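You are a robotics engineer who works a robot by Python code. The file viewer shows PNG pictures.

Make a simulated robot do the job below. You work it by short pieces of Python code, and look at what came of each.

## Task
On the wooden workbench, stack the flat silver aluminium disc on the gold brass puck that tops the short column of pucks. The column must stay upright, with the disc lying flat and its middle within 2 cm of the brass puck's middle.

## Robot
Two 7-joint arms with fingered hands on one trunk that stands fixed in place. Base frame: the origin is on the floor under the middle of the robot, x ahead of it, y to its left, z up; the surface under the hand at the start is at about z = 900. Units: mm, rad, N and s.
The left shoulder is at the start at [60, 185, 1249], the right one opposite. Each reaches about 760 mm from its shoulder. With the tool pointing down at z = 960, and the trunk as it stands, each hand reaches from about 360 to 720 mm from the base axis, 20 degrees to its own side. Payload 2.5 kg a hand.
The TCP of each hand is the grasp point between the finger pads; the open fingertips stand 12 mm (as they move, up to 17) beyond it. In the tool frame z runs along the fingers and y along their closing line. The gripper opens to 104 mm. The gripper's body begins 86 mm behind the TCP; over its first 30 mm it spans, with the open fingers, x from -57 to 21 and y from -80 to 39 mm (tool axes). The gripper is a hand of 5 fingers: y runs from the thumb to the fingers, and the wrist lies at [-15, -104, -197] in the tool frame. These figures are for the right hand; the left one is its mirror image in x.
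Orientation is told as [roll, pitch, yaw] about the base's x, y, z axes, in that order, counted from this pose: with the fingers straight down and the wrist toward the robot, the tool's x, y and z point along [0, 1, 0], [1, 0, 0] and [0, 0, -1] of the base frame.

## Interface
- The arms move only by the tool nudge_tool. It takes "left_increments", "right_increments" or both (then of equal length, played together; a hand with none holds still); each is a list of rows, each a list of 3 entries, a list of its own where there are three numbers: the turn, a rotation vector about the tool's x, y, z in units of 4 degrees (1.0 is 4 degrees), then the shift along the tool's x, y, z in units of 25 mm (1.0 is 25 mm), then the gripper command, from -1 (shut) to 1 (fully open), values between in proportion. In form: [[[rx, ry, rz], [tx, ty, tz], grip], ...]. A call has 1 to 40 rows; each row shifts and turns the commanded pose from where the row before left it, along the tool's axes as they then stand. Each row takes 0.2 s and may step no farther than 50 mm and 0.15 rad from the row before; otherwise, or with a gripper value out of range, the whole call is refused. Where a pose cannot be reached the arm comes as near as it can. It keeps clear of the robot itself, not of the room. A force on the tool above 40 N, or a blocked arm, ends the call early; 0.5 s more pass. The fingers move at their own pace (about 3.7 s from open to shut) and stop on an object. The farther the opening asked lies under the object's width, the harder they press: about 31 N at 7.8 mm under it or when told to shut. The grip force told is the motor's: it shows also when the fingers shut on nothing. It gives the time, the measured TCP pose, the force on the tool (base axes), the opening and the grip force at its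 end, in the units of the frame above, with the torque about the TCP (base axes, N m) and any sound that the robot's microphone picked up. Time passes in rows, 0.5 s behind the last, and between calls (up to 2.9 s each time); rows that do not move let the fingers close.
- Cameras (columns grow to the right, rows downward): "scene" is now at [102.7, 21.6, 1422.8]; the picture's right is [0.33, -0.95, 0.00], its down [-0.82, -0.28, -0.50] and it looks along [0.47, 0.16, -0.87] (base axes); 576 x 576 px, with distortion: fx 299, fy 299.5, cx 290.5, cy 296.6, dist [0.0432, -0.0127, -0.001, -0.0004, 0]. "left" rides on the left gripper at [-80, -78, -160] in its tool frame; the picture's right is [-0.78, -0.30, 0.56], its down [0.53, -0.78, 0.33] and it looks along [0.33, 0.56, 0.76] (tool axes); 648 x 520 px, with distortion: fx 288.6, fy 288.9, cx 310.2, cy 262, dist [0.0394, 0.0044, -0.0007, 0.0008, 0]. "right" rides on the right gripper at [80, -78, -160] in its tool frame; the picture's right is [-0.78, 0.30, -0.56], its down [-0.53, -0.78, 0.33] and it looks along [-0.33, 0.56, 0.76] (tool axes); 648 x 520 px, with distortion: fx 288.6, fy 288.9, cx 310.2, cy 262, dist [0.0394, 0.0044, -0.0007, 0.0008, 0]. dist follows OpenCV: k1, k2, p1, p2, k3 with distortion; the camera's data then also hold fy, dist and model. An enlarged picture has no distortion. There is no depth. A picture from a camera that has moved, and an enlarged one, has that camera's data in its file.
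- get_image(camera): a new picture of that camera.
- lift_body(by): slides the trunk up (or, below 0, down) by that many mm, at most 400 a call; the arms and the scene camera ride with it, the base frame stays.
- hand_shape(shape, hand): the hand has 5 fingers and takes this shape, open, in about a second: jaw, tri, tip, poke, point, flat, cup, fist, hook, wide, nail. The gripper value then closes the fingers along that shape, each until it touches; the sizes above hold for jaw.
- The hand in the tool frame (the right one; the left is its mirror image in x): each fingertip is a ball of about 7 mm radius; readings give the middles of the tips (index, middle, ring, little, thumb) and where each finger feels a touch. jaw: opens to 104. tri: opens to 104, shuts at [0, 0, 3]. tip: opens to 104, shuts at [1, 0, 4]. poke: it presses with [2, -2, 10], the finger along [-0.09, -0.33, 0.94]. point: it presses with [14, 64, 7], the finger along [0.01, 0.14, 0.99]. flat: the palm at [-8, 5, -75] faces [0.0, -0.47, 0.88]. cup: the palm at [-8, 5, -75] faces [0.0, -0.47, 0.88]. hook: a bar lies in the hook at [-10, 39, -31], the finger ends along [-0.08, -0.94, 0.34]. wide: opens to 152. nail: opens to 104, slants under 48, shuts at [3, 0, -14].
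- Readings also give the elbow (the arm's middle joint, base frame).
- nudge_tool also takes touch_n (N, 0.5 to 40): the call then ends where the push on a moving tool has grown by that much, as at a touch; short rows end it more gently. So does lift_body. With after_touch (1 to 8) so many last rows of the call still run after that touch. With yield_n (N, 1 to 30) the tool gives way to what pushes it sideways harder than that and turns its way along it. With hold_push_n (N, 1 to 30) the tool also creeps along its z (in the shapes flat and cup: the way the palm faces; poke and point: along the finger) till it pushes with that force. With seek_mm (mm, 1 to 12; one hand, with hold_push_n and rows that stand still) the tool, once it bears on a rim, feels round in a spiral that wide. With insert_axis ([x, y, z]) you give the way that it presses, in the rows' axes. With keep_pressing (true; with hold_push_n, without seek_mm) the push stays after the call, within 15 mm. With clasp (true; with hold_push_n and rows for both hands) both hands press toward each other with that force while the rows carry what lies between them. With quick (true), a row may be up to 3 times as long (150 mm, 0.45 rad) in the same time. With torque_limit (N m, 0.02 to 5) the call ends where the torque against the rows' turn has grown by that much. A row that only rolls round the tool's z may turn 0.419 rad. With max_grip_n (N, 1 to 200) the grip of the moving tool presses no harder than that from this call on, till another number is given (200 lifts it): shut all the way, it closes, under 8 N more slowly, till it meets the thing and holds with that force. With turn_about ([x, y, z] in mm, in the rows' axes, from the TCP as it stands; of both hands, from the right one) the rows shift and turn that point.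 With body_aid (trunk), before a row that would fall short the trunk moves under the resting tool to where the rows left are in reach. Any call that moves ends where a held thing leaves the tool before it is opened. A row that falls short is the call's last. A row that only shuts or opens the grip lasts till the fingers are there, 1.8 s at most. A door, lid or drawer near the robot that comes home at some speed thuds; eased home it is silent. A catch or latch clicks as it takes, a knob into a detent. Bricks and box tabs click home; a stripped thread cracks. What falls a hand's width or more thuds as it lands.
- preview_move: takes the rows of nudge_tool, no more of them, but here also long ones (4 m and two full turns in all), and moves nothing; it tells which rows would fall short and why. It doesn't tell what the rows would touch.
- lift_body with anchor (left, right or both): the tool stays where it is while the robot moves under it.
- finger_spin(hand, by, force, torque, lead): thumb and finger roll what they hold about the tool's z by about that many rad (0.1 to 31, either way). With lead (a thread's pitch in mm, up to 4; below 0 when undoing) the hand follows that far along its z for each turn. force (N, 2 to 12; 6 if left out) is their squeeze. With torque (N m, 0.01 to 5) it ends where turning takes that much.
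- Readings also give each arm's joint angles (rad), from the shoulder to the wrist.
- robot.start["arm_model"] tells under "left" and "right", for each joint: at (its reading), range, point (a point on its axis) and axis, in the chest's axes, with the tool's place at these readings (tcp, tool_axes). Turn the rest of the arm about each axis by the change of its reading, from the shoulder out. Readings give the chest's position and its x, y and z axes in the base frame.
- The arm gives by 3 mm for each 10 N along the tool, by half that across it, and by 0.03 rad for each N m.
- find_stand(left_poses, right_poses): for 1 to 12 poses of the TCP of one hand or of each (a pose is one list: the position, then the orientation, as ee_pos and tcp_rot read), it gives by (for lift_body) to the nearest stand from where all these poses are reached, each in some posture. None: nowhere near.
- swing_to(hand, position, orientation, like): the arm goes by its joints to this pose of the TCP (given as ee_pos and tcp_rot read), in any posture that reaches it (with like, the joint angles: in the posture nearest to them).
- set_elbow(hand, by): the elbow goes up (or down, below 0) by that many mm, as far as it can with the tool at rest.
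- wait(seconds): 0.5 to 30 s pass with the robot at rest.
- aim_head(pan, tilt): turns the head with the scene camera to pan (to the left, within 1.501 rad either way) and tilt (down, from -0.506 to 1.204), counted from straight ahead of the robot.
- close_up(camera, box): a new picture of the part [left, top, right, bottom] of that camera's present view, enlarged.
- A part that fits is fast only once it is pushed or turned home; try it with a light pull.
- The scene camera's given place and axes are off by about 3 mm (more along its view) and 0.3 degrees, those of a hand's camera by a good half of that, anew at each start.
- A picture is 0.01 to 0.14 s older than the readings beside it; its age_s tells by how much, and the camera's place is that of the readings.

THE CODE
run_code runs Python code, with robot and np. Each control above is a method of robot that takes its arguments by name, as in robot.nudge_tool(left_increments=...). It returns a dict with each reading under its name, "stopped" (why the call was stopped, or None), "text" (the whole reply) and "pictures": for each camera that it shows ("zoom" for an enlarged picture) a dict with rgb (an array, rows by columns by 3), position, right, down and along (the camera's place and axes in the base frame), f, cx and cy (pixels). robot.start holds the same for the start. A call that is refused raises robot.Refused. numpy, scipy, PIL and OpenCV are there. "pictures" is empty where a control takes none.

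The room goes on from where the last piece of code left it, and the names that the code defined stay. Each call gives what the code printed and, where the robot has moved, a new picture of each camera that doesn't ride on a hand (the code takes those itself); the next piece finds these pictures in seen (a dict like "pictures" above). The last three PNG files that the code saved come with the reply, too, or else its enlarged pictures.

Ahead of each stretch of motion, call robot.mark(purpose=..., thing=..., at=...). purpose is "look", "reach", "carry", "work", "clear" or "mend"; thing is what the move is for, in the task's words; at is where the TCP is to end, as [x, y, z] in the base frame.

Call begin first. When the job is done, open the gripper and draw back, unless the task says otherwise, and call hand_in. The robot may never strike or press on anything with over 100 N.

Request:
begin()

```text
The code runs in /workdir/runs/start0.
time_s: 0.0
left_ee_pos: [421.5, 331.0, 1226.0]
left_tcp_rot: [0.0, -0.001, 0.0]
left_wrist_force: [0.0, -0.7, -0.6]
left_torque: [0.04, 0.01, 0.0]
left_finger_gap: 103.8
left_grip_force: 0.0
left_shape: jaw
left_fingertips: [[-5.8, 57.8, 3.4], [10.6, 58.9, 4.1], [27.7, 59.9, 0.1], [43.4, 56.9, -19.0], [0.3, -59.3, 1.7]]
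left_joint angles: [1.133, 1.089, -0.241, 1.854, 1.22, -1.95, 0.391]
left_elbow: [185.1, 423.9, 1209.7]
right_ee_pos: [528.9, -45.6, 1209.0]
right_tcp_rot: [-0.003, -0.001, -0.001]
right_wrist_force: [-0.4, 0.3, -0.3]
right_torque: [0.01, -0.05, 0.0]
right_finger_gap: 103.7
right_grip_force: 0.0
right_shape: jaw
right_fingertips: [[5.7, 57.7, 3.7], [-11.3, 59.1, 4.9], [-28.6, 58.5, 0.7], [-43.5, 56.7, -19.0], [0.2, -58.9, 2.1]]
right_joint angles: [1.787, 0.407, -1.299, 1.494, -1.969, 1.628, -2.119]
right_elbow: [312.7, -275.3, 1311.4]
trunk travel left (down, up): [-644.0, 296.0]
chest position: [-1.1, 1.3, 1247.5]
chest axes: [[1.0, 0.0, 0.0], [0.0, 1.0, 0.0], [0.0, 0.0, 1.0]]
head pan, tilt: [0.332, 1.052]
at 0 s; pictures: scene
```

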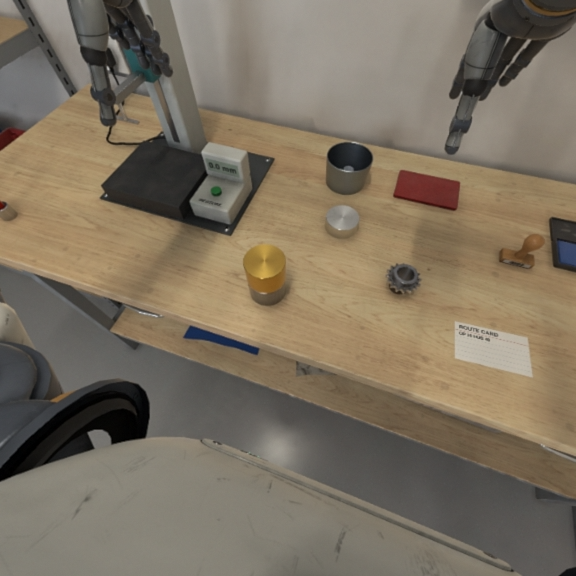

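```python
from PIL import Image
import cv2
print(robot.start.keys())
print(robot.start['arm_model'])
s=robot.get_image(camera='scene'); P=s['pictures']['scene']
print({k:v for k,v in P.items() if k!='rgb'})
z=robot.close_up(camera='scene',box=[225,190,375,320])
Z=z['pictures']['zoom']; print({k:v for k,v in Z.items() if k!='rgb'}, Z['rgb'].shape)
Image.fromarray(Z['rgb']).save('z.png')
L=robot.get_image(camera='left')['pictures']['left'];R=robot.get_image(camera='right')['pictures']['right']
Image.fromarray(L['rgb']).save('l.png');Image.fromarray(R['rgb']).save('r.png')
print({k:v for k,v in L.items() if k!='rgb'});print({k:v for k,v in R.items() if k!='rgb'})
```

```text
dict_keys(['stopped', 'text', 'time_s', 'left_ee_pos', 'left_tcp_rot', 'left_wrist_force', 'left_torque', 'left_finger_gap', 'left_grip_force', 'left_shape', 'left_fingertips', 'left_joint angles', 'left_elbow', 'right_ee_pos', 'right_tcp_rot', 'right_wrist_force', 'right_torque', 'right_finger_gap', 'right_grip_force', 'right_shape', 'right_fingertips', 'right_joint angles', 'right_elbow', 'trunk travel left (down, up)', 'chest position', 'chest axes', 'head pan, tilt', 'pictures', 'arm_model'])
{'left': {'at': [1.13237, 1.08856, -0.24173, 1.85371, 1.22016, -1.95023, 0.39095], 'range': [[-1.15192, 2.96706], [-0.40143, 2.56563], [-2.56563, 2.56563], [0.03491, 2.51327], [-2.86234, 2.86234], [-2.00713, 2.00713], [-3.00197, 3.00197]], 'point': [[60.0, 126.2, 0.0], [60.0, 185.0, 0.0], [94.0, 256.8, -15.9], [185.4, 422.0, -37.4], [235.4, 408.9, 30.9], [317.2, 346.4, 174.5], [350.3, 346.3, 130.6]], 'axis': [[0.0, -1.0, 0.0], [0.4246, 0.0, 0.9054], [-0.4199, -0.886, 0.1969], [0.6772, -0.4503, -0.5819], [-0.4629, 0.354, -0.8127], [-0.3044, -0.9245, -0.2293], [-0.6017, 0.0001, 0.7987]], 'slides': [False, False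, False, False, False, False, False], 'tcp': [421.7, 331.3, -22.7], 'tool_axes': [[0.0, 1.0, -0.0001], [1.0, 0.0, -0.0001], [-0.0001, -0.0001, -1.0]]}, 'right': {'at': [1.78792, 0.40579, -1.29852, 1.4947, -1.96925, 1.62804, -2.11831], 'range': [[-1.15192, 2.96706], [-0.40143, 2.56563], [-2.56563, 2.56563], [0.03491, 2.51327], [-2.86234, 2.86234], [-2.00713, 2.00713], [-3.00197, 3.00197]], 'point': [[60.0, -126.2, 0.0], [60.0, -185.0, 0.0], [132.7, -217.0, 16.0], [308.5, -273.9, 60.3], [357.6, -212.2, 93.6], [424.9, -61.5, 157.0], [458.0, -61.5, 113.1]], 'axis': [[0.0, -1.0, 0.0], [0.2155, 0.0, -0.9765], [0.8972, -0.3948, 0.198], [-0.3112, -0.247, 0.9177], [0.3807, 0.8524, 0.3586], [-0.6818, 0.5207, -0.5138], [0.6018, 0.0, -0.7986]], 'slides': [False, False, False, False, False, False, False], 'tcp': [529.3, -46.5, -40.2], 'tool_axes': [[0.0001, 1.0, 0.0001], [1.0, -0.0001, 0.0], [0.0, 0.0001, -1.0]]}}
{'position': array([ 102.7,   21.6, 1422.8]), 'right': array([ 0.326 , -0.9454,  0.    ]), 'down': array([-0.8212, -0.2832, -0.4953]), 'along': array([ 0.4683,  0.1615, -0.8687]), 'f': 299.0, 'cx': 290.5, 'cy': 296.6, 'fy': 299.5, 'dist': array([ 0.0432, -0.0127, -0.001 , -0.0004,  0.    ]), 'model': 'radial', 'age_s': 0.043}
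{'position': array([ 102.7,   21.6, 1422.8]), 'right': array([ 0.326 , -0.9454,  0.    ]), 'down': array([-0.8212, -0.2832, -0.4953]), 'along': array([ 0.4683,  0.1615, -0.8687]), 'f': 1151.4, 'cx': 251.7, 'cy': 446.5, 'age_s': 0.043} (576, 576, 3)
{'position': array([ 342.8,  251. , 1386.5]), 'right': array([-0.2963, -0.7762, -0.5565]), 'down': array([-0.7783,  0.5339, -0.3303]), 'along': array([ 0.5535,  0.3352, -0.7624]), 'f': 288.6, 'cx': 310.2, 'cy': 262.0, 'fy': 288.9, 'dist': array([ 0.0394,  0.0044, -0.0007,  0.0008,  0.    ]), 'model': 'radial', 'age_s': 0.05}
{'position': array([ 451.3,   34.8, 1368.6]), 'right': array([ 0.2952, -0.7767,  0.5564]), 'down': array([-0.7773, -0.5339, -0.3328]), 'along': array([ 0.5556, -0.3342, -0.7614]), 'f': 288.6, 'cx': 310.2, 'cy': 262.0, 'fy': 288.9, 'dist': array([ 0.0394,  0.0044, -0.0007,  0.0008,  0.    ]), 'model': 'radial', 'age_s': 0.02}
at 0 s; pictures: z.png, l.png, r.png
```

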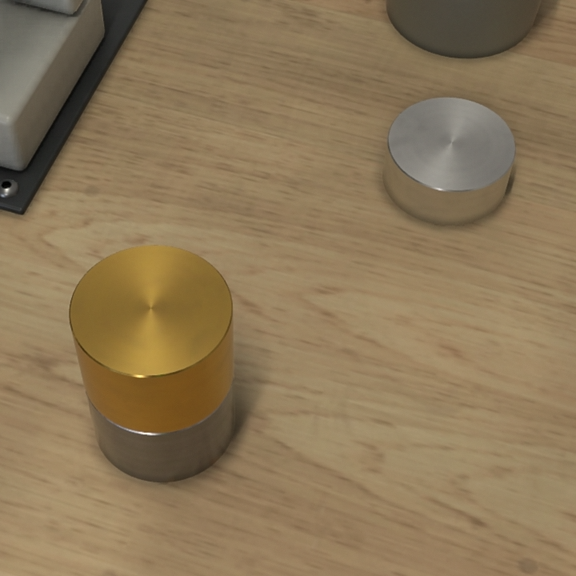

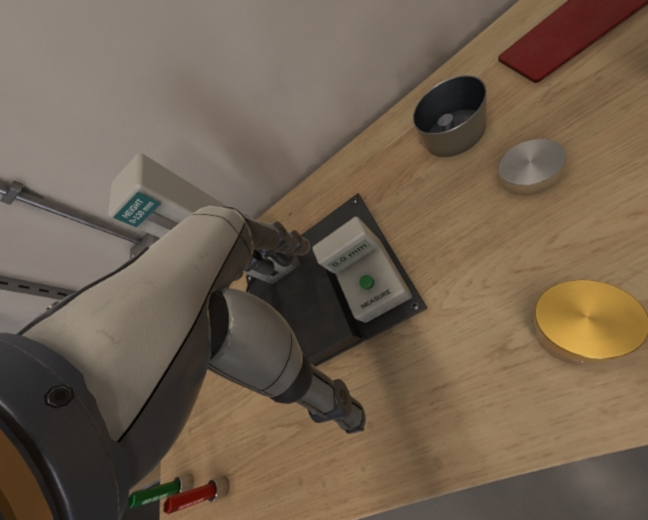

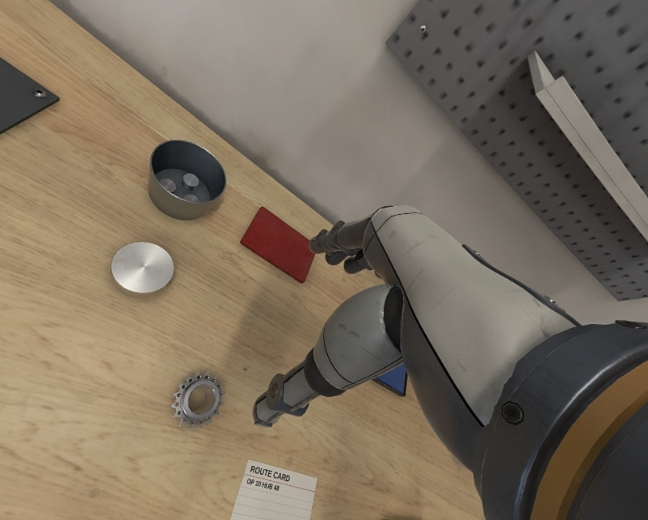

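```python
def zoom(cam,box,name=None):
    Z=robot.close_up(camera=cam,box=box)['pictures']['zoom']
    if name: Image.fromarray(Z['rgb']).save(name)
    return Z
Sd=zoom('scene',[312,192,372,252]); Sb=zoom('scene',[228,236,303,311])
Ld=zoom('left',[482,126,582,206]); Lb=zoom('left',[523,270,648,370])
Rd=zoom('right',[93,230,193,310])
for Z in (Sd,Sb,Ld,Lb,Rd): print(Z['rgb'].shape,Z['f'],Z['cx'],Z['cy'])
Image.fromarray(np.hstack([Sd['rgb'],Sb['rgb']])).save('a.png')
Image.fromarray(np.hstack([Ld['rgb'],Lb['rgb']])).save('b.png')
Image.fromarray(Rd['rgb']).save('c.png')
```

```text
(576, 576, 3) 2881.8 -206.3 1001.3
(576, 576, 3) 2301.7 479.7 464.9
(520, 648, 3) 1903.2 -1090.7 873.6
(520, 648, 3) 1542.1 -1068.8 -41.7
(520, 648, 3) 1889.8 1401.5 207.7
at 0 s; pictures: a.png, b.png, c.png
```

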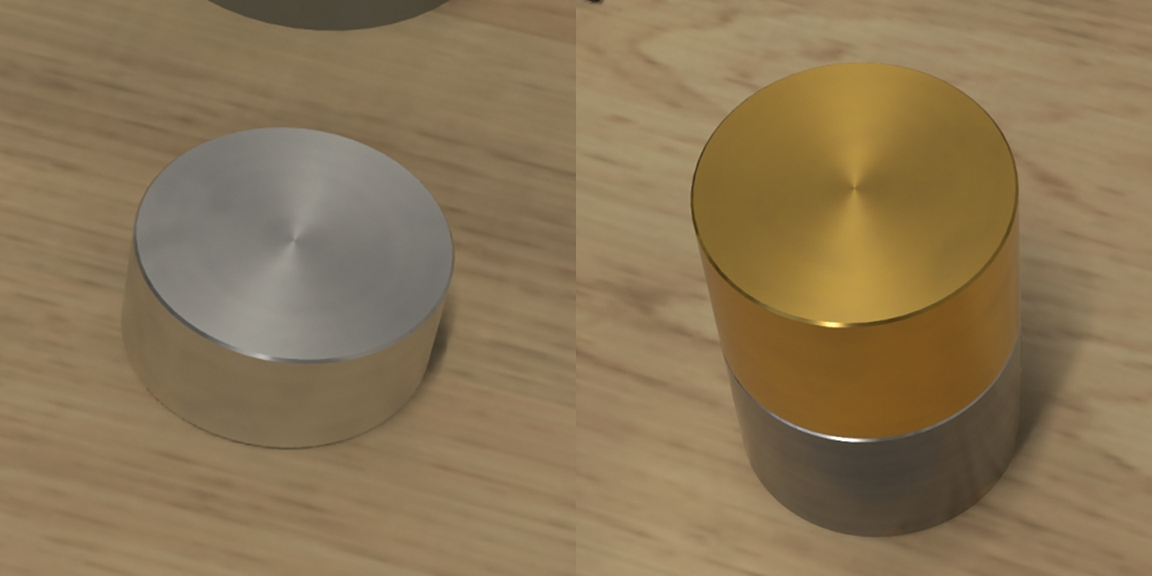

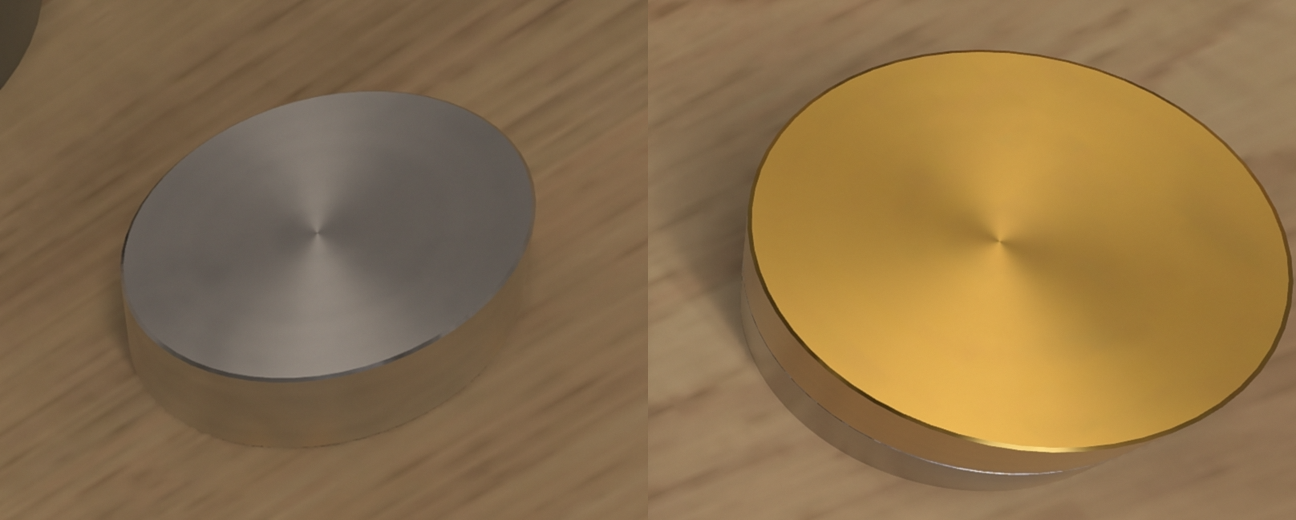

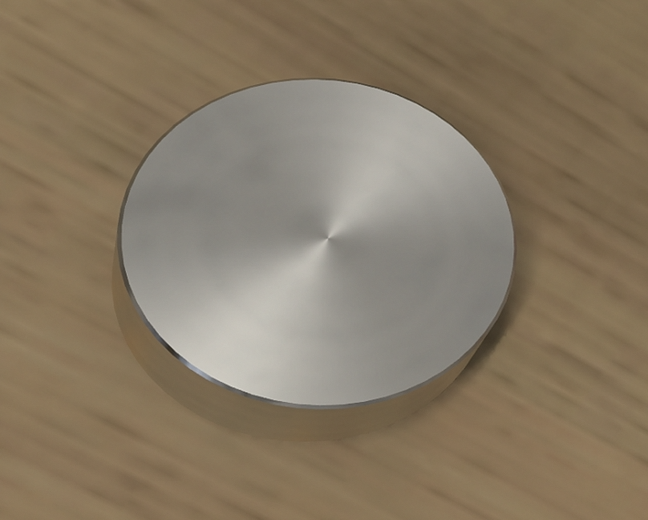

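```python
def ray(Z,u,v):
    if 'dist' in Z:
        K=np.array([[Z['f'],0,Z['cx']],[0,Z['fy'],Z['cy']],[0,0,1]])
        x,y=cv2.undistortPoints(np.array([[[u,v]]],float),K,Z['dist'])[0,0]
    else: x,y=(u-Z['cx'])/Z['f'],(v-Z['cy'])/Z['f']
    d=Z['right']*x+Z['down']*y+Z['along']; return np.array(Z['position']),d/np.linalg.norm(d)
def tri(rs):
    A=np.zeros((3,3));b=np.zeros(3)
    for o,d in rs:
        M=np.eye(3)-np.outer(d,d);A+=M;b+=M@o
    p=np.linalg.solve(A,b)
    return p,[np.linalg.norm(np.cross(p-o,d)) for o,d in rs]
def onz(Z,u,v,z):
    o,d=ray(Z,u,v);return o+d*(z-o[2])/d[2]
def proj(Z,p):
    q=np.array(p)-Z['position']; q=np.linalg.solve(np.array([Z['right'],Z['down'],Z['along']]).T,q)
    return np.array([Z['cx']+Z['f']*q[0]/q[2],Z['cy']+Z['f']*q[1]/q[2]])
D,e=tri([ray(Sd,294,240),ray(Ld,317,233),ray(Rd,328,238)]);print(D,e)
print(tri([ray(Ld,317,233),ray(Rd,328,238)]),tri([ray(Sd,294,240),ray(Ld,317,233)]))
B,e=tri([ray(Sb,854-576,188),ray(Lb,1000-648,241)]);print(B,e)
for Z,pts in ((Sd,[(134,236),(454,255),(285,127),(300,362)]),(Rd,[(118,240),(515,240),(315,78),(320,408)]),(Ld,[(122,265),(535,200),(370,91),(280,382)])):
    print([np.round(np.linalg.norm(onz(Z,*p,D[2])-D),1) for p in pts])
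for Z,pts in ((Sb,[(691-576,195),(1019-576,190),(860-576,62),(840-576,327)]),(Lb,[(748-648,220),(1293-648,280),(980-648,50),(1050-648,452)])):
    print([np.round(np.linalg.norm(onz(Z,*p,B[2])-B),1) for p in pts])
def draw(Z,cs):
    im=Z['rgb'].copy()
    for c,r,col in cs:
        for a in np.linspace(0,2*np.pi,90):
            p=proj(Z,np.array(c)+[r*np.cos(a),r*np.sin(a),0]); cv2.circle(im,(int(round(p[0])),int(round(p[1]))),1,col,-1)
    return im
Ds=onz(Sd,294,240,D[2]);Bs=onz(Sb,854-576,188,B[2])
for h in range(18,36,2):
    print(h,np.linalg.norm((onz(Sd,285,448,D[2]-h)-Ds)[:2]))
for h in range(70,110,4):
    print(h,np.linalg.norm((onz(Sb,875-576,537,B[2]-h)-Bs)[:2]))
```

```text
[601.75544944  71.70707952 927.77544618] [np.float64(1.8710941051127017), np.float64(2.0865703373727373), np.float64(3.8321332398163386)]
(array([599.58714024,  73.28042085, 933.64837982]), [np.float64(2.584880030990027), np.float64(2.584880030990113)]) (array([600.42349137,  70.12480386, 927.57205556]), [np.float64(0.15042401125354543), np.float64(0.15042401125356838)])
[383.69356258 168.21988587 999.01507398] [np.float64(1.2838789161076842), np.float64(1.2838789161076756)]
[np.float64(36.0), np.float64(38.4), np.float64(34.8), np.float64(39.3)]
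[np.float64(38.9), np.float64(36.0), np.float64(41.1), np.float64(34.0)]
[np.float64(35.3), np.float64(39.7), np.float64(37.2), np.float64(38.3)]
[np.float64(35.9), np.float64(38.7), np.float64(37.4), np.float64(37.0)]
[np.float64(38.1), np.float64(37.4), np.float64(36.1), np.float64(39.2)]
18 47.308785894076195
20 45.57069960452427
22 43.834979414959165
24 42.101917965383564
26 40.37185765614126
28 38.645201552604874
30 36.92242724503682
32 35.204104625434034
34 33.490918910681266
70 52.790609905658705
74 50.661272222412606
78 48.53352787660493
82 46.4075960277926
86 44.28373771467599
90 42.16226629178578
94 40.04356112673435
98 37.92808580109715
102 35.81641262513699
106 33.70925614881739
at 0 s; pictures: none, as the robot has not moved
```

```python
Sc=zoom('scene',[300,130,400,230]); Lc=zoom('left',[390,66,515,166]); Rc=zoom('right',[125,130,250,230])
Image.fromarray(Sc['rgb']).save('a.png')
Image.fromarray(np.hstack([Lc['rgb'],Rc['rgb']])).save('b.png')
Sg=zoom('scene',[40,0,300,260],'c.png')
```

```text
at 0 s; pictures: a.png, b.png, c.png
```

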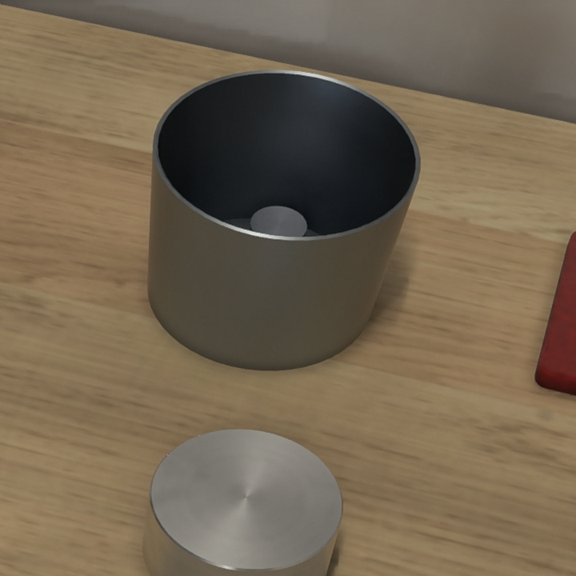

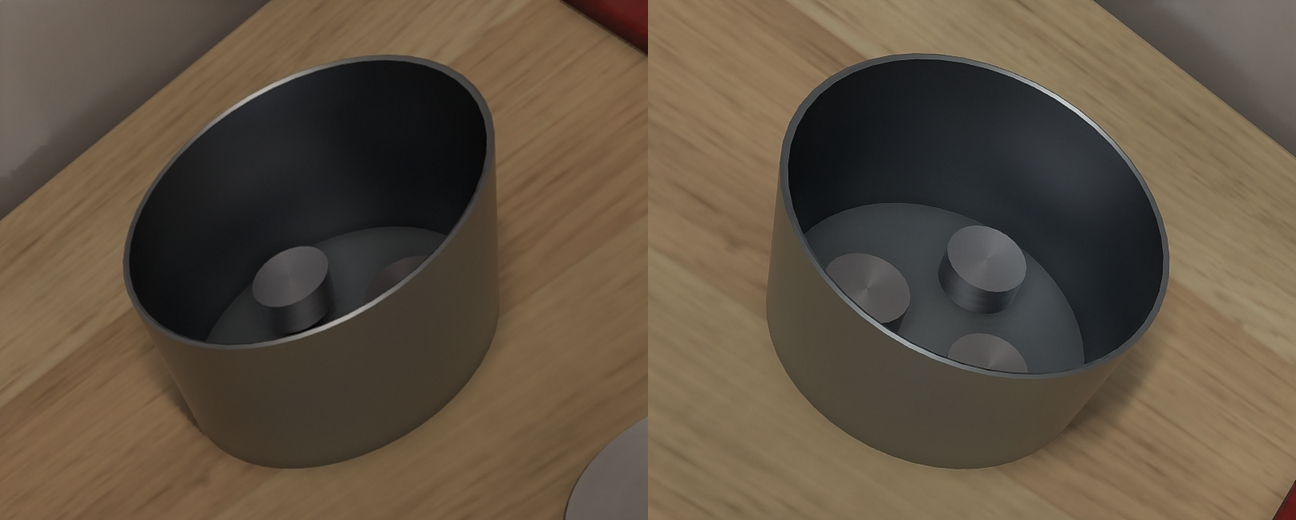

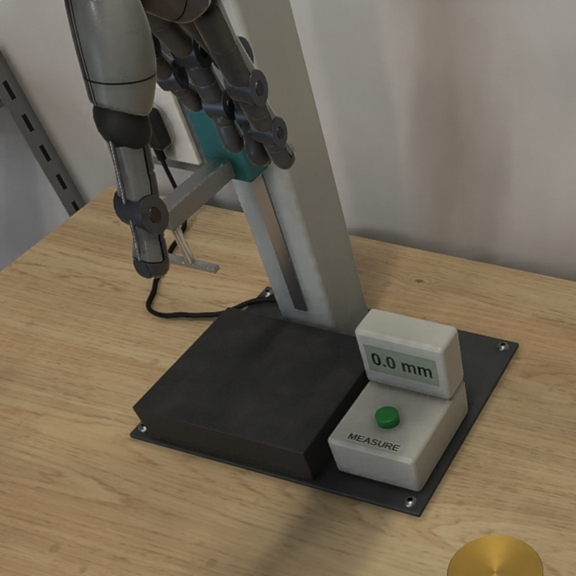

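```python
from scipy.optimize import least_squares
def fitc(obs,x0):
    def f(x):
        return [np.linalg.norm(onz(Z,u,v,x[2])[:2]-x[:2])-x[3] for Z,pts in obs for u,v in pts]
    r=least_squares(f,x0);return r.x,np.round(r.fun,1)
print(fitc([(Sc,[(153,150),(280,71),(420,162),(300,239),(200,213),(380,103)]),(Lc,[(124,265),(390,55),(494,130),(230,349),(370,305),(250,108)]),(Rc,[(780-648,160),(915-648,54),(1169-648,262),(1035-648,378),(900-648,343),(1070-648,112)])],[720,80,980,55]))
print('cup bottom near',onz(Sc,270,370,900))
print('gauge plate',onz(Sg,419,516,902),onz(Sg,518,343,902),onz(Sg,131,436,902))
print('display top',tri([ray(Sg,457,326),ray(L,357,216)]))
print('column foot',onz(Sg,355,333,905), 'col top', )
print('gear',tri([ray(P,404,274),ray(R,199,396)]))
print('bench', tri([ray(Sg,419,516),ray(L,427,308)]),tri([ray(Sg,518,343),ray(L,358,193),ray(R,60,99)]))
```

```text
(array([756.37745603,  99.78811737, 965.69811515,  54.56196002]), array([-1.1, -2.1,  1.7,  1.2, -0.1, -1. , -1.3,  2.7,  2.9, -0.8, -0.1,
       -4.2,  2.2,  4.9, -0.4, -3.5, -2. ,  0.9]))
cup bottom near [703.55757674  81.17301671 900.        ]
gauge plate [489.06113864 298.08831869 902.        ] [773.61062064 299.15213914 902.        ] [490.36286472 639.84531055 902.        ]
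display top (array([ 643.58338965,  309.80566244, 1005.56189195]), [np.float64(1.1899508584765515), np.float64(1.189950858476516)])
column foot [723.38222233 489.49173828 905.        ] col top
gear (array([485.18276434, -77.51403176, 934.57902863]), [np.float64(3.036904002875904), np.float64(3.0369040028758483)])
bench (array([490.23819119, 300.72474645, 898.83482802]), [np.float64(1.4880339978715558), np.float64(1.4880339978715262)]) (array([776.47940939, 301.60765498, 900.54278444]), [np.float64(1.482938382181596), np.float64(1.1679229995519897), np.float64(2.3387211017085803)])
at 0 s; pictures: none, as the robot has not moved
```

```python
from scipy.spatial.transform import Rotation as Rot, Slerp
R0=np.array([[0,1,0],[1,0,0],[0,0,-1]],float).T
def Rm(rpy): return Rot.from_euler('xyz',rpy).as_matrix()@R0
def bez(ps,n,ease=True):
    ps=np.array(ps,float); ts=np.linspace(0,1,400); c=[]
    for t in ts:
        q=ps.copy()
        while len(q)>1: q=q[:-1]*(1-t)+q[1:]*t
        c.append(q[0])
    c=np.array(c); s=np.r_[0,np.cumsum(np.linalg.norm(np.diff(c,axis=0),axis=1))]; s/=s[-1]
    u=np.linspace(0,1,n+1)
    if ease: u=0.3*u+0.7*(0.5-0.5*np.cos(np.pi*u))
    return np.array([np.interp(u,s,c[:,k]) for k in range(3)]).T,u
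def rows_for(ps,rpy0,rpy1,n,grip,ease=True):
    pts,u=bez(ps,n,ease)
    Rs=Slerp([0,1],Rot.from_matrix([Rm(rpy0),Rm(rpy1)]))(np.clip(u,0,1)).as_matrix()
    g=np.broadcast_to(grip,(n,))
    rows=[]
    for i in range(n):
        rv=Rot.from_matrix(Rs[i].T@Rs[i+1]).as_rotvec()/np.radians(4)
        t=Rs[i].T@(pts[i+1]-pts[i])/25
        rows.append([rv.tolist(),t.tolist(),float(g[i])])
    return rows,pts,Rs
st=robot.start
p0=np.array(st['left_ee_pos']);r0=st['left_tcp_rot']
rp=np.array(st['right_ee_pos'])
rpts=np.array([rp+R0@np.array([x,y,z]) for x in (-58,24) for y in np.linspace(-80,74,8) for z in np.linspace(-129,11,8)]+[rp+R0@np.array([80,-78,-160])])
for yaw in (-0.25,-0.45,-0.6):
    rows,pts,Rs=rows_for([p0,[520,200,1110],[600,71,1060],[600,71,980]],r0,[0,0,yaw],15,1)
    cam=[p+Rr@np.array([-80,-78,-160]) for p,Rr in zip(pts,Rs)]
    print(yaw,'cam clearance',min(np.linalg.norm(rpts-c,axis=1).min() for c in cam), 'max step',np.linalg.norm(np.diff(pts,axis=0),axis=1).max())
    r2,_,_=rows_for([[600,71,980],[600,71,922]],[0,0,yaw],[0,0,yaw],3,1)
    r3,_,_=rows_for([[600,71,922],[600,71,1060],[480,125,1075],[384,168,1050]],[0,0,yaw],[0,0,yaw],12,1)
    r4,_,_=rows_for([[384,168,1050],[384,168,1020]],[0,0,yaw],[0,0,yaw],2,1)
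    r5,_,_=rows_for([[384,168,1020],[384,168,1100],[400,260,1150]],[0,0,yaw],[0,0,yaw],6,1)
    print(robot.preview_move(left_increments=rows+r2+r3+r4+r5)['text'])
```

```text
-0.25 cam clearance 48.630391370404084 max step 38.19892310432612
every row is in reach
left fingertips at the last pose, as now bent (base frame): [[455.0, 240.0, 1147.0], [460.0, 257.0, 1146.0], [465.0, 273.0, 1150.0], [466.0, 288.0, 1169.0], [343.0, 275.0, 1148.0]]
-0.45 cam clearance 64.14832437271352 max step 38.19892310432612
every row is in reach
left fingertips at the last pose, as now bent (base frame): [[450.0, 229.0, 1147.0], [458.0, 244.0, 1146.0], [466.0, 259.0, 1150.0], [470.0, 274.0, 1169.0], [347.0, 286.0, 1148.0]]
-0.6 cam clearance 77.70000083150191 max step 38.19892310432612
every row is in reach
left fingertips at the last pose, as now bent (base frame): [[445.0, 223.0, 1147.0], [455.0, 236.0, 1146.0], [466.0, 250.0, 1150.0], [472.0, 264.0, 1169.0], [352.0, 294.0, 1148.0]]
at 0 s; pictures: scene
```

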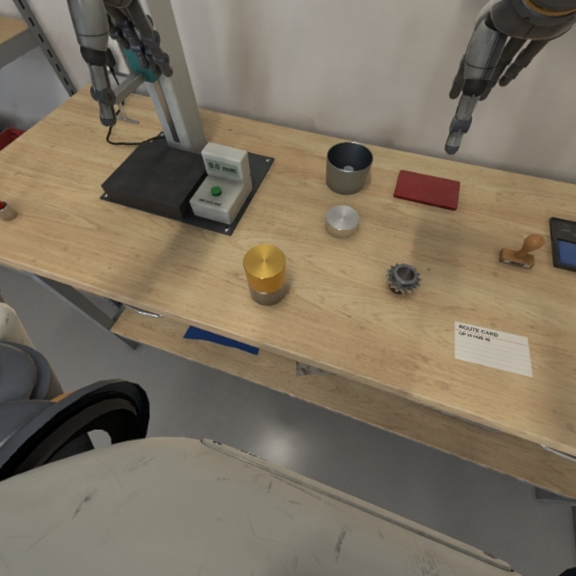

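```python
YAW=-0.55
robot.mark(purpose='reach',thing='silver aluminium disc',at=[600,71,922])
r=robot.hand_shape(shape='tri',hand='left')
print(r['left_fingertips'])
rows,pts,Rs=rows_for([r['left_ee_pos'],[520,210,1110],[600,71,1050],[600,71,975]],r['left_tcp_rot'],[0,0,YAW],15,1)
r=robot.nudge_tool(left_increments=rows);print(r['text'])
L=robot.get_image(camera='left')['pictures']['left'];Image.fromarray(L['rgb']).save('l.png')
R=robot.get_image(camera='right')['pictures']['right'];Image.fromarray(R['rgb']).save('r.png')
```

```text
[[-7.9, 57.8, 2.8], [9.2, 59.9, 4.4], [25.4, -8.0, -50.7], [35.8, -8.6, -55.5], [0.3, -59.3, 1.7]]
time_s: 4.4
left_ee_pos: [599.1, 71.0, 974.3]
left_tcp_rot: [0.002, 0.001, -0.55]
left_wrist_force: [0.4, 0.6, -0.4]
left_torque: [0.0, -0.03, 0.02]
left_finger_gap: 102.1
left_grip_force: 0.2
left_shape: tri
left_fingertips: [[-7.9, 57.8, 2.8], [9.2, 59.9, 4.4], [24.9, -8.0, -55.5], [35.8, -7.7, -61.1], [-0.6, -59.6, 1.9]]
left_joint angles: [1.037, 0.332, -0.84, 1.152, 0.876, -1.145, 0.0]
left_elbow: [291.0, 258.0, 1126.1]
right_ee_pos: [528.9, -45.5, 1209.0]
right_tcp_rot: [-0.003, -0.001, -0.001]
right_wrist_force: [0.1, 0.5, 0.4]
right_torque: [0.0, 0.04, 0.03]
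right_finger_gap: 103.7
right_grip_force: 0.0
right_shape: jaw
right_fingertips: [[5.7, 57.7, 3.7], [-11.3, 59.1, 4.9], [-28.6, 58.5, 0.7], [-43.5, 56.7, -19.0], [0.2, -58.9, 2.1]]
right_joint angles: [1.787, 0.407, -1.299, 1.496, -1.97, 1.627, -2.117]
right_elbow: [306.5, -272.5, 1309.1]
left joints allow a turn about the tool's z of: [0.698, -1.571]
trunk travel left (down, up): [-644.0, 296.0]
chest position: [-1.1, 1.3, 1247.9]
chest axes: [[1.0, 0.0, 0.0], [0.0, 1.0, 0.0], [0.0, 0.0, 1.0]]
head pan, tilt: [0.332, 1.052]
at 5 s; pictures: scene, l.png, r.png
```

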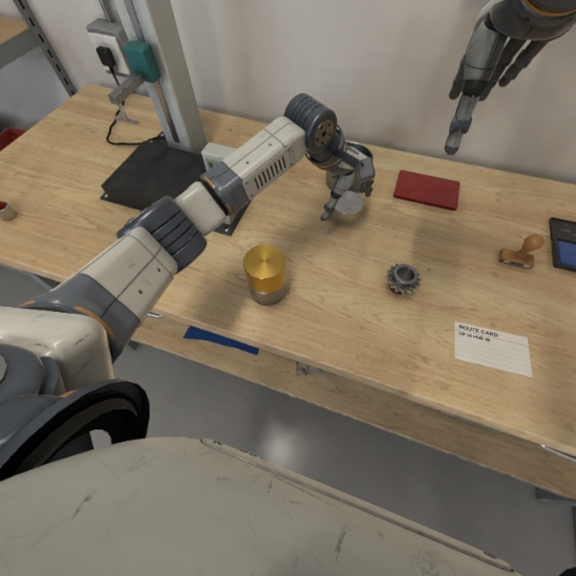

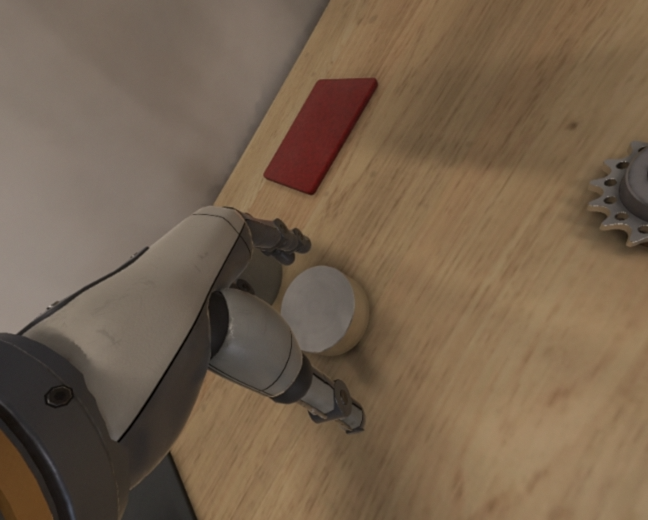

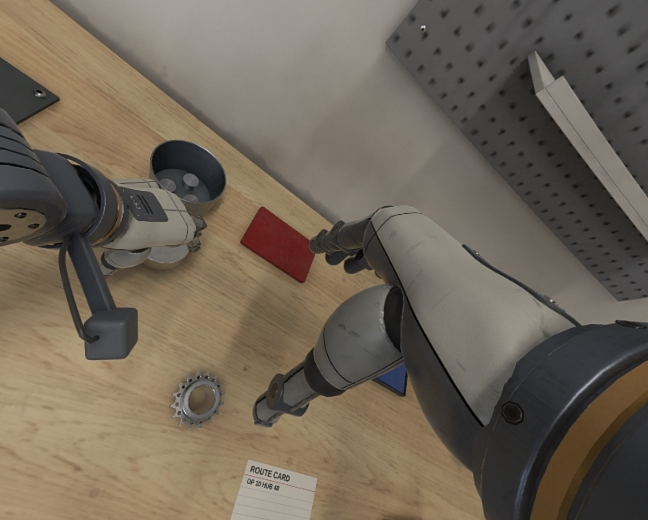

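```python
Ld2=zoom('left',[262,258,387,358])
Image.fromarray(np.hstack([Ld2['rgb'],draw(Ld2,[([600,71,929],37.2,(255,0,0)),([600,71,900],37.2,(0,255,0))])])).save('a.png')
print(Ld2['position'])
```

```text
[ 489.5   42.2 1135.1]
at 5 s; pictures: a.png
```

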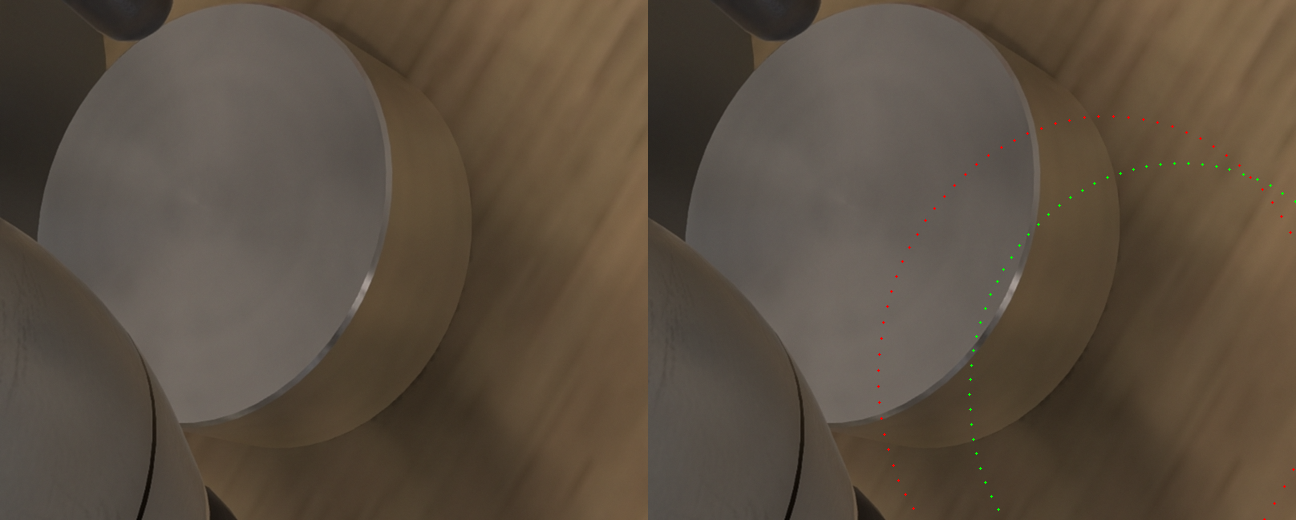

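```python
Ld2=zoom('left',[235,230,385,370],'a.png')
Sd2=zoom('scene',[300,135,400,235],'b.png')
Rd2=zoom('right',[95,130,270,300],'c.png')
print(Ld2['rgb'].shape,Rd2['rgb'].shape)
```

```text
(520, 648, 3) (520, 648, 3)
at 5 s; pictures: a.png, b.png, c.png
```

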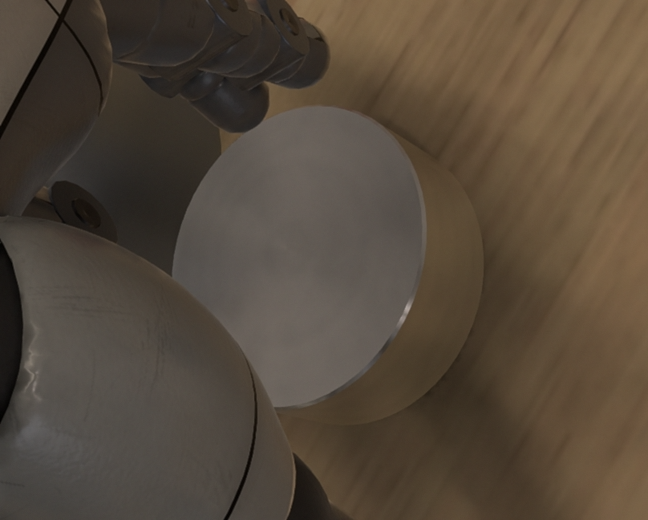

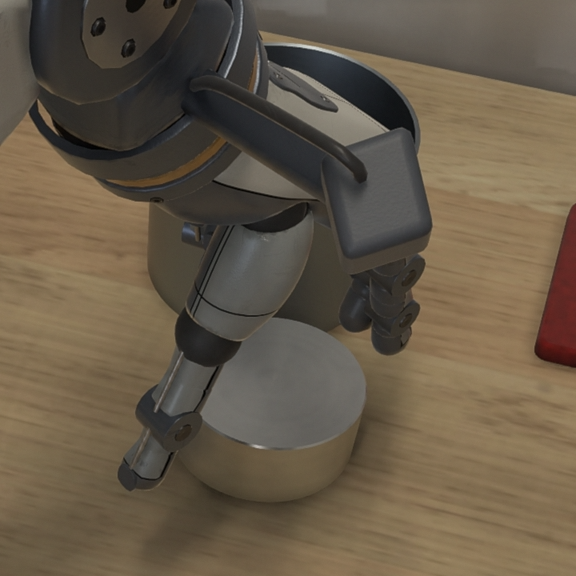

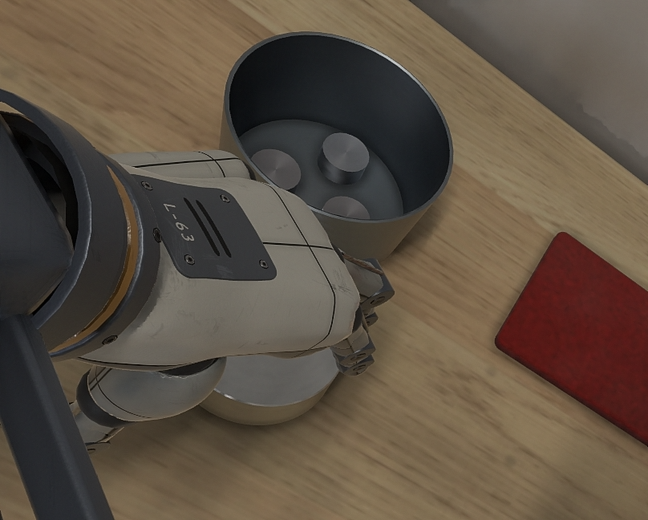

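```python
obsL=(Ld2,[(173,265),(190,200),(225,152),(322,106),(380,125),(415,175),(427,235),(408,314),(360,377),(290,408)])
obsS=(Sd2,[(285,320),(335,338),(366,385),(345,430),(285,449),(230,440)])
obsR=(Rd2,[(230,397),(265,407),(305,400),(335,378)])
x,e=fitc([obsL,obsS,obsR],[650,70,929,37]);print(x,e)
def fitz(Z,pts,z,r=None):
    q=np.array([onz(Z,u,v,z)[:2] for u,v in pts])
    f=lambda x: np.linalg.norm(q-x[:2],axis=1)-(x[2] if r is None else r)
    s=least_squares(f,[*(q.mean(0)+[10,0]),37]);return np.round(s.x,1),np.round(s.fun,1)
print(fitz(*obsL,929));print(fitz(*obsS,929));print(fitz(*obsR,929,37.3))
print('bottom',fitz(Ld2,[(465,190),(484,260),(470,330),(425,395),(350,424)],900,37.3))
print('cup bottom scene',fitz(Sc,[(149,295),(175,337),(220,362),(270,370),(325,358),(365,325)],900))
for z in (965,970,975,980):
  print(z,fitz(Sc,[(153,150),(280,71),(420,162),(300,239),(200,213),(380,103)],z)[0],fitz(Lc,[(124,265),(390,55),(494,130),(230,349),(370,305),(250,108)],z)[0],fitz(Rc,[(780-648,160),(915-648,54),(1169-648,262),(1035-648,378),(900-648,343),(1070-648,112)],z)[0])
Sb2=zoom('scene',[228,236,303,311],'a.png')
```

```text
[661.25765183  75.48543522 918.00635406  39.35823779] [ 0.7  1.2  0.4  0.2  0.4  0.   0.6  0.5  0.4  0.1 -2.5 -0.   1.3  1.2
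 -0.4 -1.3  0.2  0.4 -1.1 -2.1]
(array([652.7,  73.9,  37.8]), array([-0. ,  0.5, -0.2, -0.2,  0. , -0.2,  0.3,  0.2,  0. , -0.4]))
(array([648.7,  71.4,  37. ]), array([-0.4,  0.4,  0.1, -0.1, -0.4,  0.4]))
(array([654.4,  75.5,  37. ]), array([-0.3,  0.4, -0.1, -0.1]))
bottom (array([651.9,  73.6,  37. ]), array([ 0.3, -0.1, -0.3,  0.2,  0.1]))
cup bottom scene (array([750.2,  97.4,  49. ]), array([ 0.1, -0.2,  0.1,  0.3, -0.4,  0.1]))
965 [756.1  98.2  54.3] [755.3  97.4  54.4] [758.9 103.   54.9]
970 [748.9  97.4  53.7] [750.4  99.2  53.8] [755.  102.2  54.3]
975 [741.8  96.6  53.1] [745.6 101.   53.1] [751.2 101.3  53.6]
980 [734.6  95.7  52.5] [740.7 102.8  52.5] [747.4 100.5  52.9]
at 5 s; pictures: a.png
```

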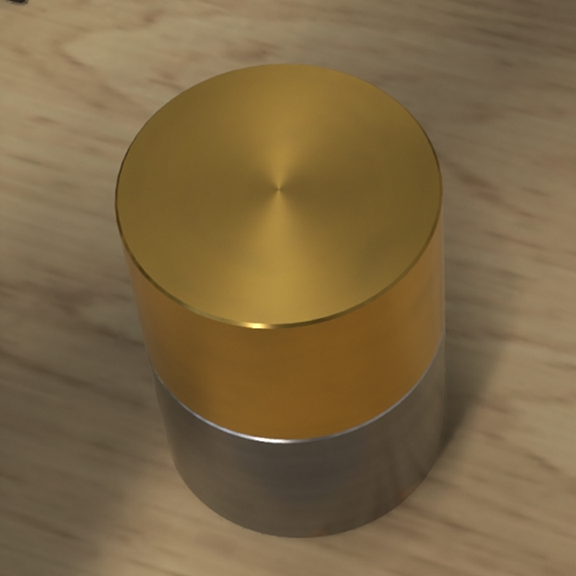

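```python
D2=np.array([652,73.6,916.5]); CUP=np.array([751,99.5])
def Rgrasp(psi,th): return Rm([0,0,np.radians(psi)])@Rot.from_rotvec([0,np.radians(th),0]).as_matrix()
def rpy(Rr): return Rot.from_matrix(Rr@R0.T).as_euler('xyz')
def seg(a,b,r,n=8): return [(np.array(a)*(1-t)+np.array(b)*t,r) for t in np.linspace(0,1,n)]
hand={'index':seg([-8,58,3],[-9,58,-30],10)+seg([-9,58,-30],[-10,30,-72],11),
'middle':seg([9,60,4],[9,62,-30],10)+seg([9,62,-30],[10,30,-72],11),
'ring':seg([25,-8,-55],[27,15,-28],10)+seg([27,15,-28],[29,30,-72],11),
'little':seg([36,-8,-61],[42,15,-38],10)+seg([42,15,-38],[47,28,-75],11),
'thumb':seg([0,-60,2],[0,-30,-90],11)}
def clear(p,Rr):
    out={}
    for k,v in hand.items():
        m=1e9
        for q,rad in v:
            w=p+Rr@q; dh=max(np.linalg.norm(w[:2]-CUP)-54,0); dz=max(w[2]-971,0)
            m=min(m,np.hypot(dh,dz)-rad)
        out[k]=round(m)
    return out
cur=np.array([600,71,975.]);currpy=[0,0,YAW]
for psi in (-45,-55,-65):
  for th in (15,20,25):
    Rg=Rgrasp(psi,th); pg=D2-Rg@np.array([0.3,0,7.5])
    r1,_,_=rows_for([cur,pg+[0,0,45]],currpy,rpy(Rg),7,1)
    r2,_,_=rows_for([pg+[0,0,45],pg],rpy(Rg),rpy(Rg),3,1)
    t=robot.preview_move(left_increments=r1+r2)['text']
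    print(psi,th,np.round(pg,1),np.round(pg+Rg@[15,-104,-197]),clear(pg,Rg),t[:330])
```

```text
-45 15 [650.4  72.  923.7] [ 551.  120. 1118.] {'index': 34, 'middle': 17, 'ring': 16, 'little': 5, 'thumb': 75} every row is in reach
left fingertips at the last pose, as now bent (base frame): [[687.0, 26.0, 918.0], [699.0, 37.0, 922.0], [652.0, 85.0, 983.0], [658.0, 91.0, 991.0], [608.0, 115.0, 921.0]]
-45 20 [650.   71.6 923.4] [ 539.  107. 1114.] {'index': 34, 'middle': 18, 'ring': 19, 'little': 10, 'thumb': 78} every row is in reach
left fingertips at the last pose, as now bent (base frame): [[687.0, 26.0, 918.0], [699.0, 37.0, 922.0], [648.0, 81.0, 983.0], [654.0, 87.0, 993.0], [608.0, 115.0, 921.0]]
-45 25 [649.6  71.2 923.2] [ 527.   95. 1108.] {'index': 34, 'middle': 18, 'ring': 22, 'little': 14, 'thumb': 79} every row is in reach
left fingertips at the last pose, as now bent (base frame): [[686.0, 26.0, 917.0], [698.0, 37.0, 923.0], [644.0, 77.0, 983.0], [649.0, 82.0, 993.0], [608.0, 115.0, 921.0]]
-55 15 [650.2  72.3 923.7] [ 561.  137. 1118.] {'index': 44, 'middle': 28, 'ring': 17, 'little': 6, 'thumb': 71} every row is in reach
left fingertips at the last pose, as now bent (base frame): [[678.0, 21.0, 918.0], [692.0, 30.0, 922.0], [654.0, 85.0, 983.0], [661.0, 90.0, 991.0], [616.0, 122.0, 921.0]]
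-55 20 [649.7  72.  923.4] [ 546.  127. 1114.] {'index': 44, 'middle': 28, 'ring': 21, 'little': 10, 'thumb': 72} every row is in reach
left fingertips at the last pose, as now bent (base frame): [[678.0, 21.0, 917.0], [691.0, 30.0, 922.0], [649.0, 82.0, 983.0], [656.0, 86.0, 993.0], [616.0, 122.0, 921.0]]
-55 25 [649.2  71.6 923.2] [ 532.  117. 1108.] {'index': 44, 'middle': 29, 'ring': 24, 'little': 15, 'thumb': 72} every row is in reach
left fingertips at the last pose, as now bent (base frame): [[677.0, 21.0, 917.0], [691.0, 29.0, 923.0], [644.0, 78.0, 983.0], [650.0, 82.0, 993.0], [615.0, 122.0, 921.0]]
-65 15 [650.   72.7 923.7] [ 573.  151. 1118.] {'index': 53, 'middle': 38, 'ring': 19, 'little': 7, 'thumb': 64} every row is in reach
left fingertips at the last pose, as now bent (base frame): [[668.0, 18.0, 918.0], [684.0, 24.0, 922.0], [656.0, 84.0, 983.0], [664.0, 88.0, 991.0], [625.0, 128.0, 921.0]]
-65 20 [649.4  72.4 923.4] [ 557.  144. 1114.] {'index': 53, 'middle': 39, 'ring': 23, 'little': 12, 'thumb': 64} every row is in reach
left fingertips at the last pose, as now bent (base frame): [[668.0, 18.0, 917.0], [683.0, 23.0, 922.0], [650.0, 82.0, 983.0], [658.0, 86.0, 993.0], [625.0, 127.0, 921.0]]
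-65 25 [648.9  72.1 923.2] [ 542.  137. 1108.] {'index': 53, 'middle': 39, 'ring': 27, 'little': 18, 'thumb': 65} every row is in reach
left fingertips at the last pose, as now bent (base frame): [[668.0, 17.0, 917.0], [683.0, 23.0, 923.0], [645.0, 79.0, 983.0], [652.0, 82.0, 993.0], [624.0, 127.0, 921.0]]
at 5 s; pictures: scene
```

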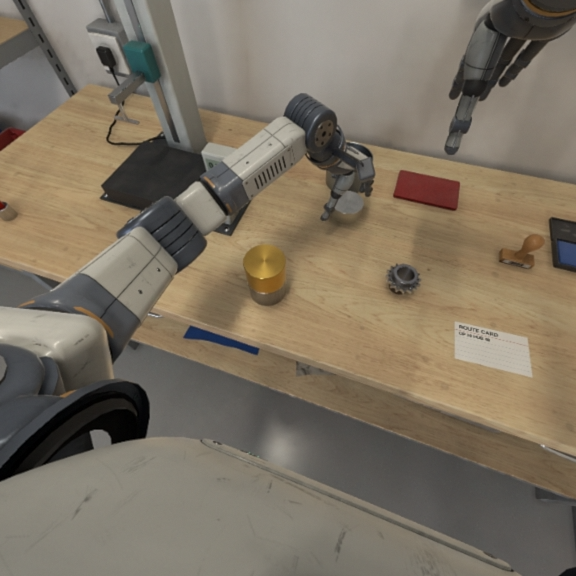

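```python
Rg=Rgrasp(-55,22); pg=D2-Rg@np.array([0.3,0,7.5]); ph=pg+[0,0,33]
r1,pts,Rs=rows_for([cur,pg+[-8,0,52],ph],currpy,rpy(Rg),7,1)
print([min(clear(p,Rr).values()) for p,Rr in zip(pts,Rs)], max(np.linalg.norm(x[0]) for x in r1)*np.radians(4))
r2,_,_=rows_for([ph,pg],rpy(Rg),rpy(Rg),2,1)
ok=[]
for psi in (-55,-35):
    Rp=Rgrasp(psi,22)
    r3,_,_=rows_for([pg,pg+[-10,0,130],[480,125,1075],[382,166,1050]],rpy(Rg),rpy(Rp),12,1)
    r4,_,_=rows_for([[382,166,1050],[382,166,1020]],rpy(Rp),rpy(Rp),2,1)
    r5,_,_=rows_for([[382,166,1020],[382,166,1100],[400,260,1150]],rpy(Rp),rpy(Rp),6,1)
    t=robot.preview_move(left_increments=r1+r2+r3+r4+r5)['text'];print(psi,t[:300]);ok.append(t.startswith('every'))
if any(ok):
    robot.mark(purpose='reach',thing='silver aluminium disc',at=pg.round(1).tolist())
    r=robot.nudge_tool(left_increments=r1)
    def show(r): print(r['stopped']);print('\n'.join(l for l in r['text'].split('\n') if not l.startswith(('right','head','chest axes'))))
    show(r)
    L=robot.get_image(camera='left')['pictures']['left'];Image.fromarray(L['rgb']).save('l.png')
    Ld3=zoom('left',[200,200,480,450])
    Image.fromarray(draw(Ld3,[([652,73.6,929],37.3,(255,0,0)),([652,73.6,900],37.3,(0,255,0)),([*CUP,970],54,(0,255,255))])).save('a.png')
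    Sd3=zoom('scene',[290,130,400,240],'b.png')
```

```text
[45, 42, 38, 34, 30, 28, 28, 28] 0.11119323806062925
-55 every row is in reach
left fingertips at the last pose, as now bent (base frame): [[428.0, 209.0, 1144.0], [442.0, 218.0, 1149.0], [397.0, 268.0, 1210.0], [404.0, 273.0, 1220.0], [366.0, 310.0, 1148.0]]
-35 every row is in reach
left fingertips at the last pose, as now bent (base frame): [[444.0, 222.0, 1144.0], [454.0, 235.0, 1149.0], [395.0, 267.0, 1210.0], [400.0, 274.0, 1220.0], [351.0, 296.0, 1148.0]]
None
time_s: 6.6
left_ee_pos: [648.6, 70.3, 954.2]
left_tcp_rot: [0.383, 0.0, -0.964]
left_wrist_force: [0.1, -0.6, -0.4]
left_torque: [0.02, -0.01, -0.01]
left_finger_gap: 102.1
left_grip_force: 0.1
left_shape: tri
left_fingertips: [[-7.9, 57.8, 2.8], [9.2, 59.9, 4.4], [24.9, -8.0, -55.5], [35.8, -7.7, -61.1], [-0.6, -59.6, 1.9]]
left_joint angles: [1.096, 0.232, -0.937, 0.895, 0.909, -0.901, -0.611]
left_elbow: [302.5, 231.8, 1138.7]
left joints allow a turn about the tool's z of: [0.349, -1.745]
trunk travel left (down, up): [-644.0, 296.0]
chest position: [-1.1, 1.3, 1247.9]
at 7 s; pictures: scene, l.png, a.png, b.png
```

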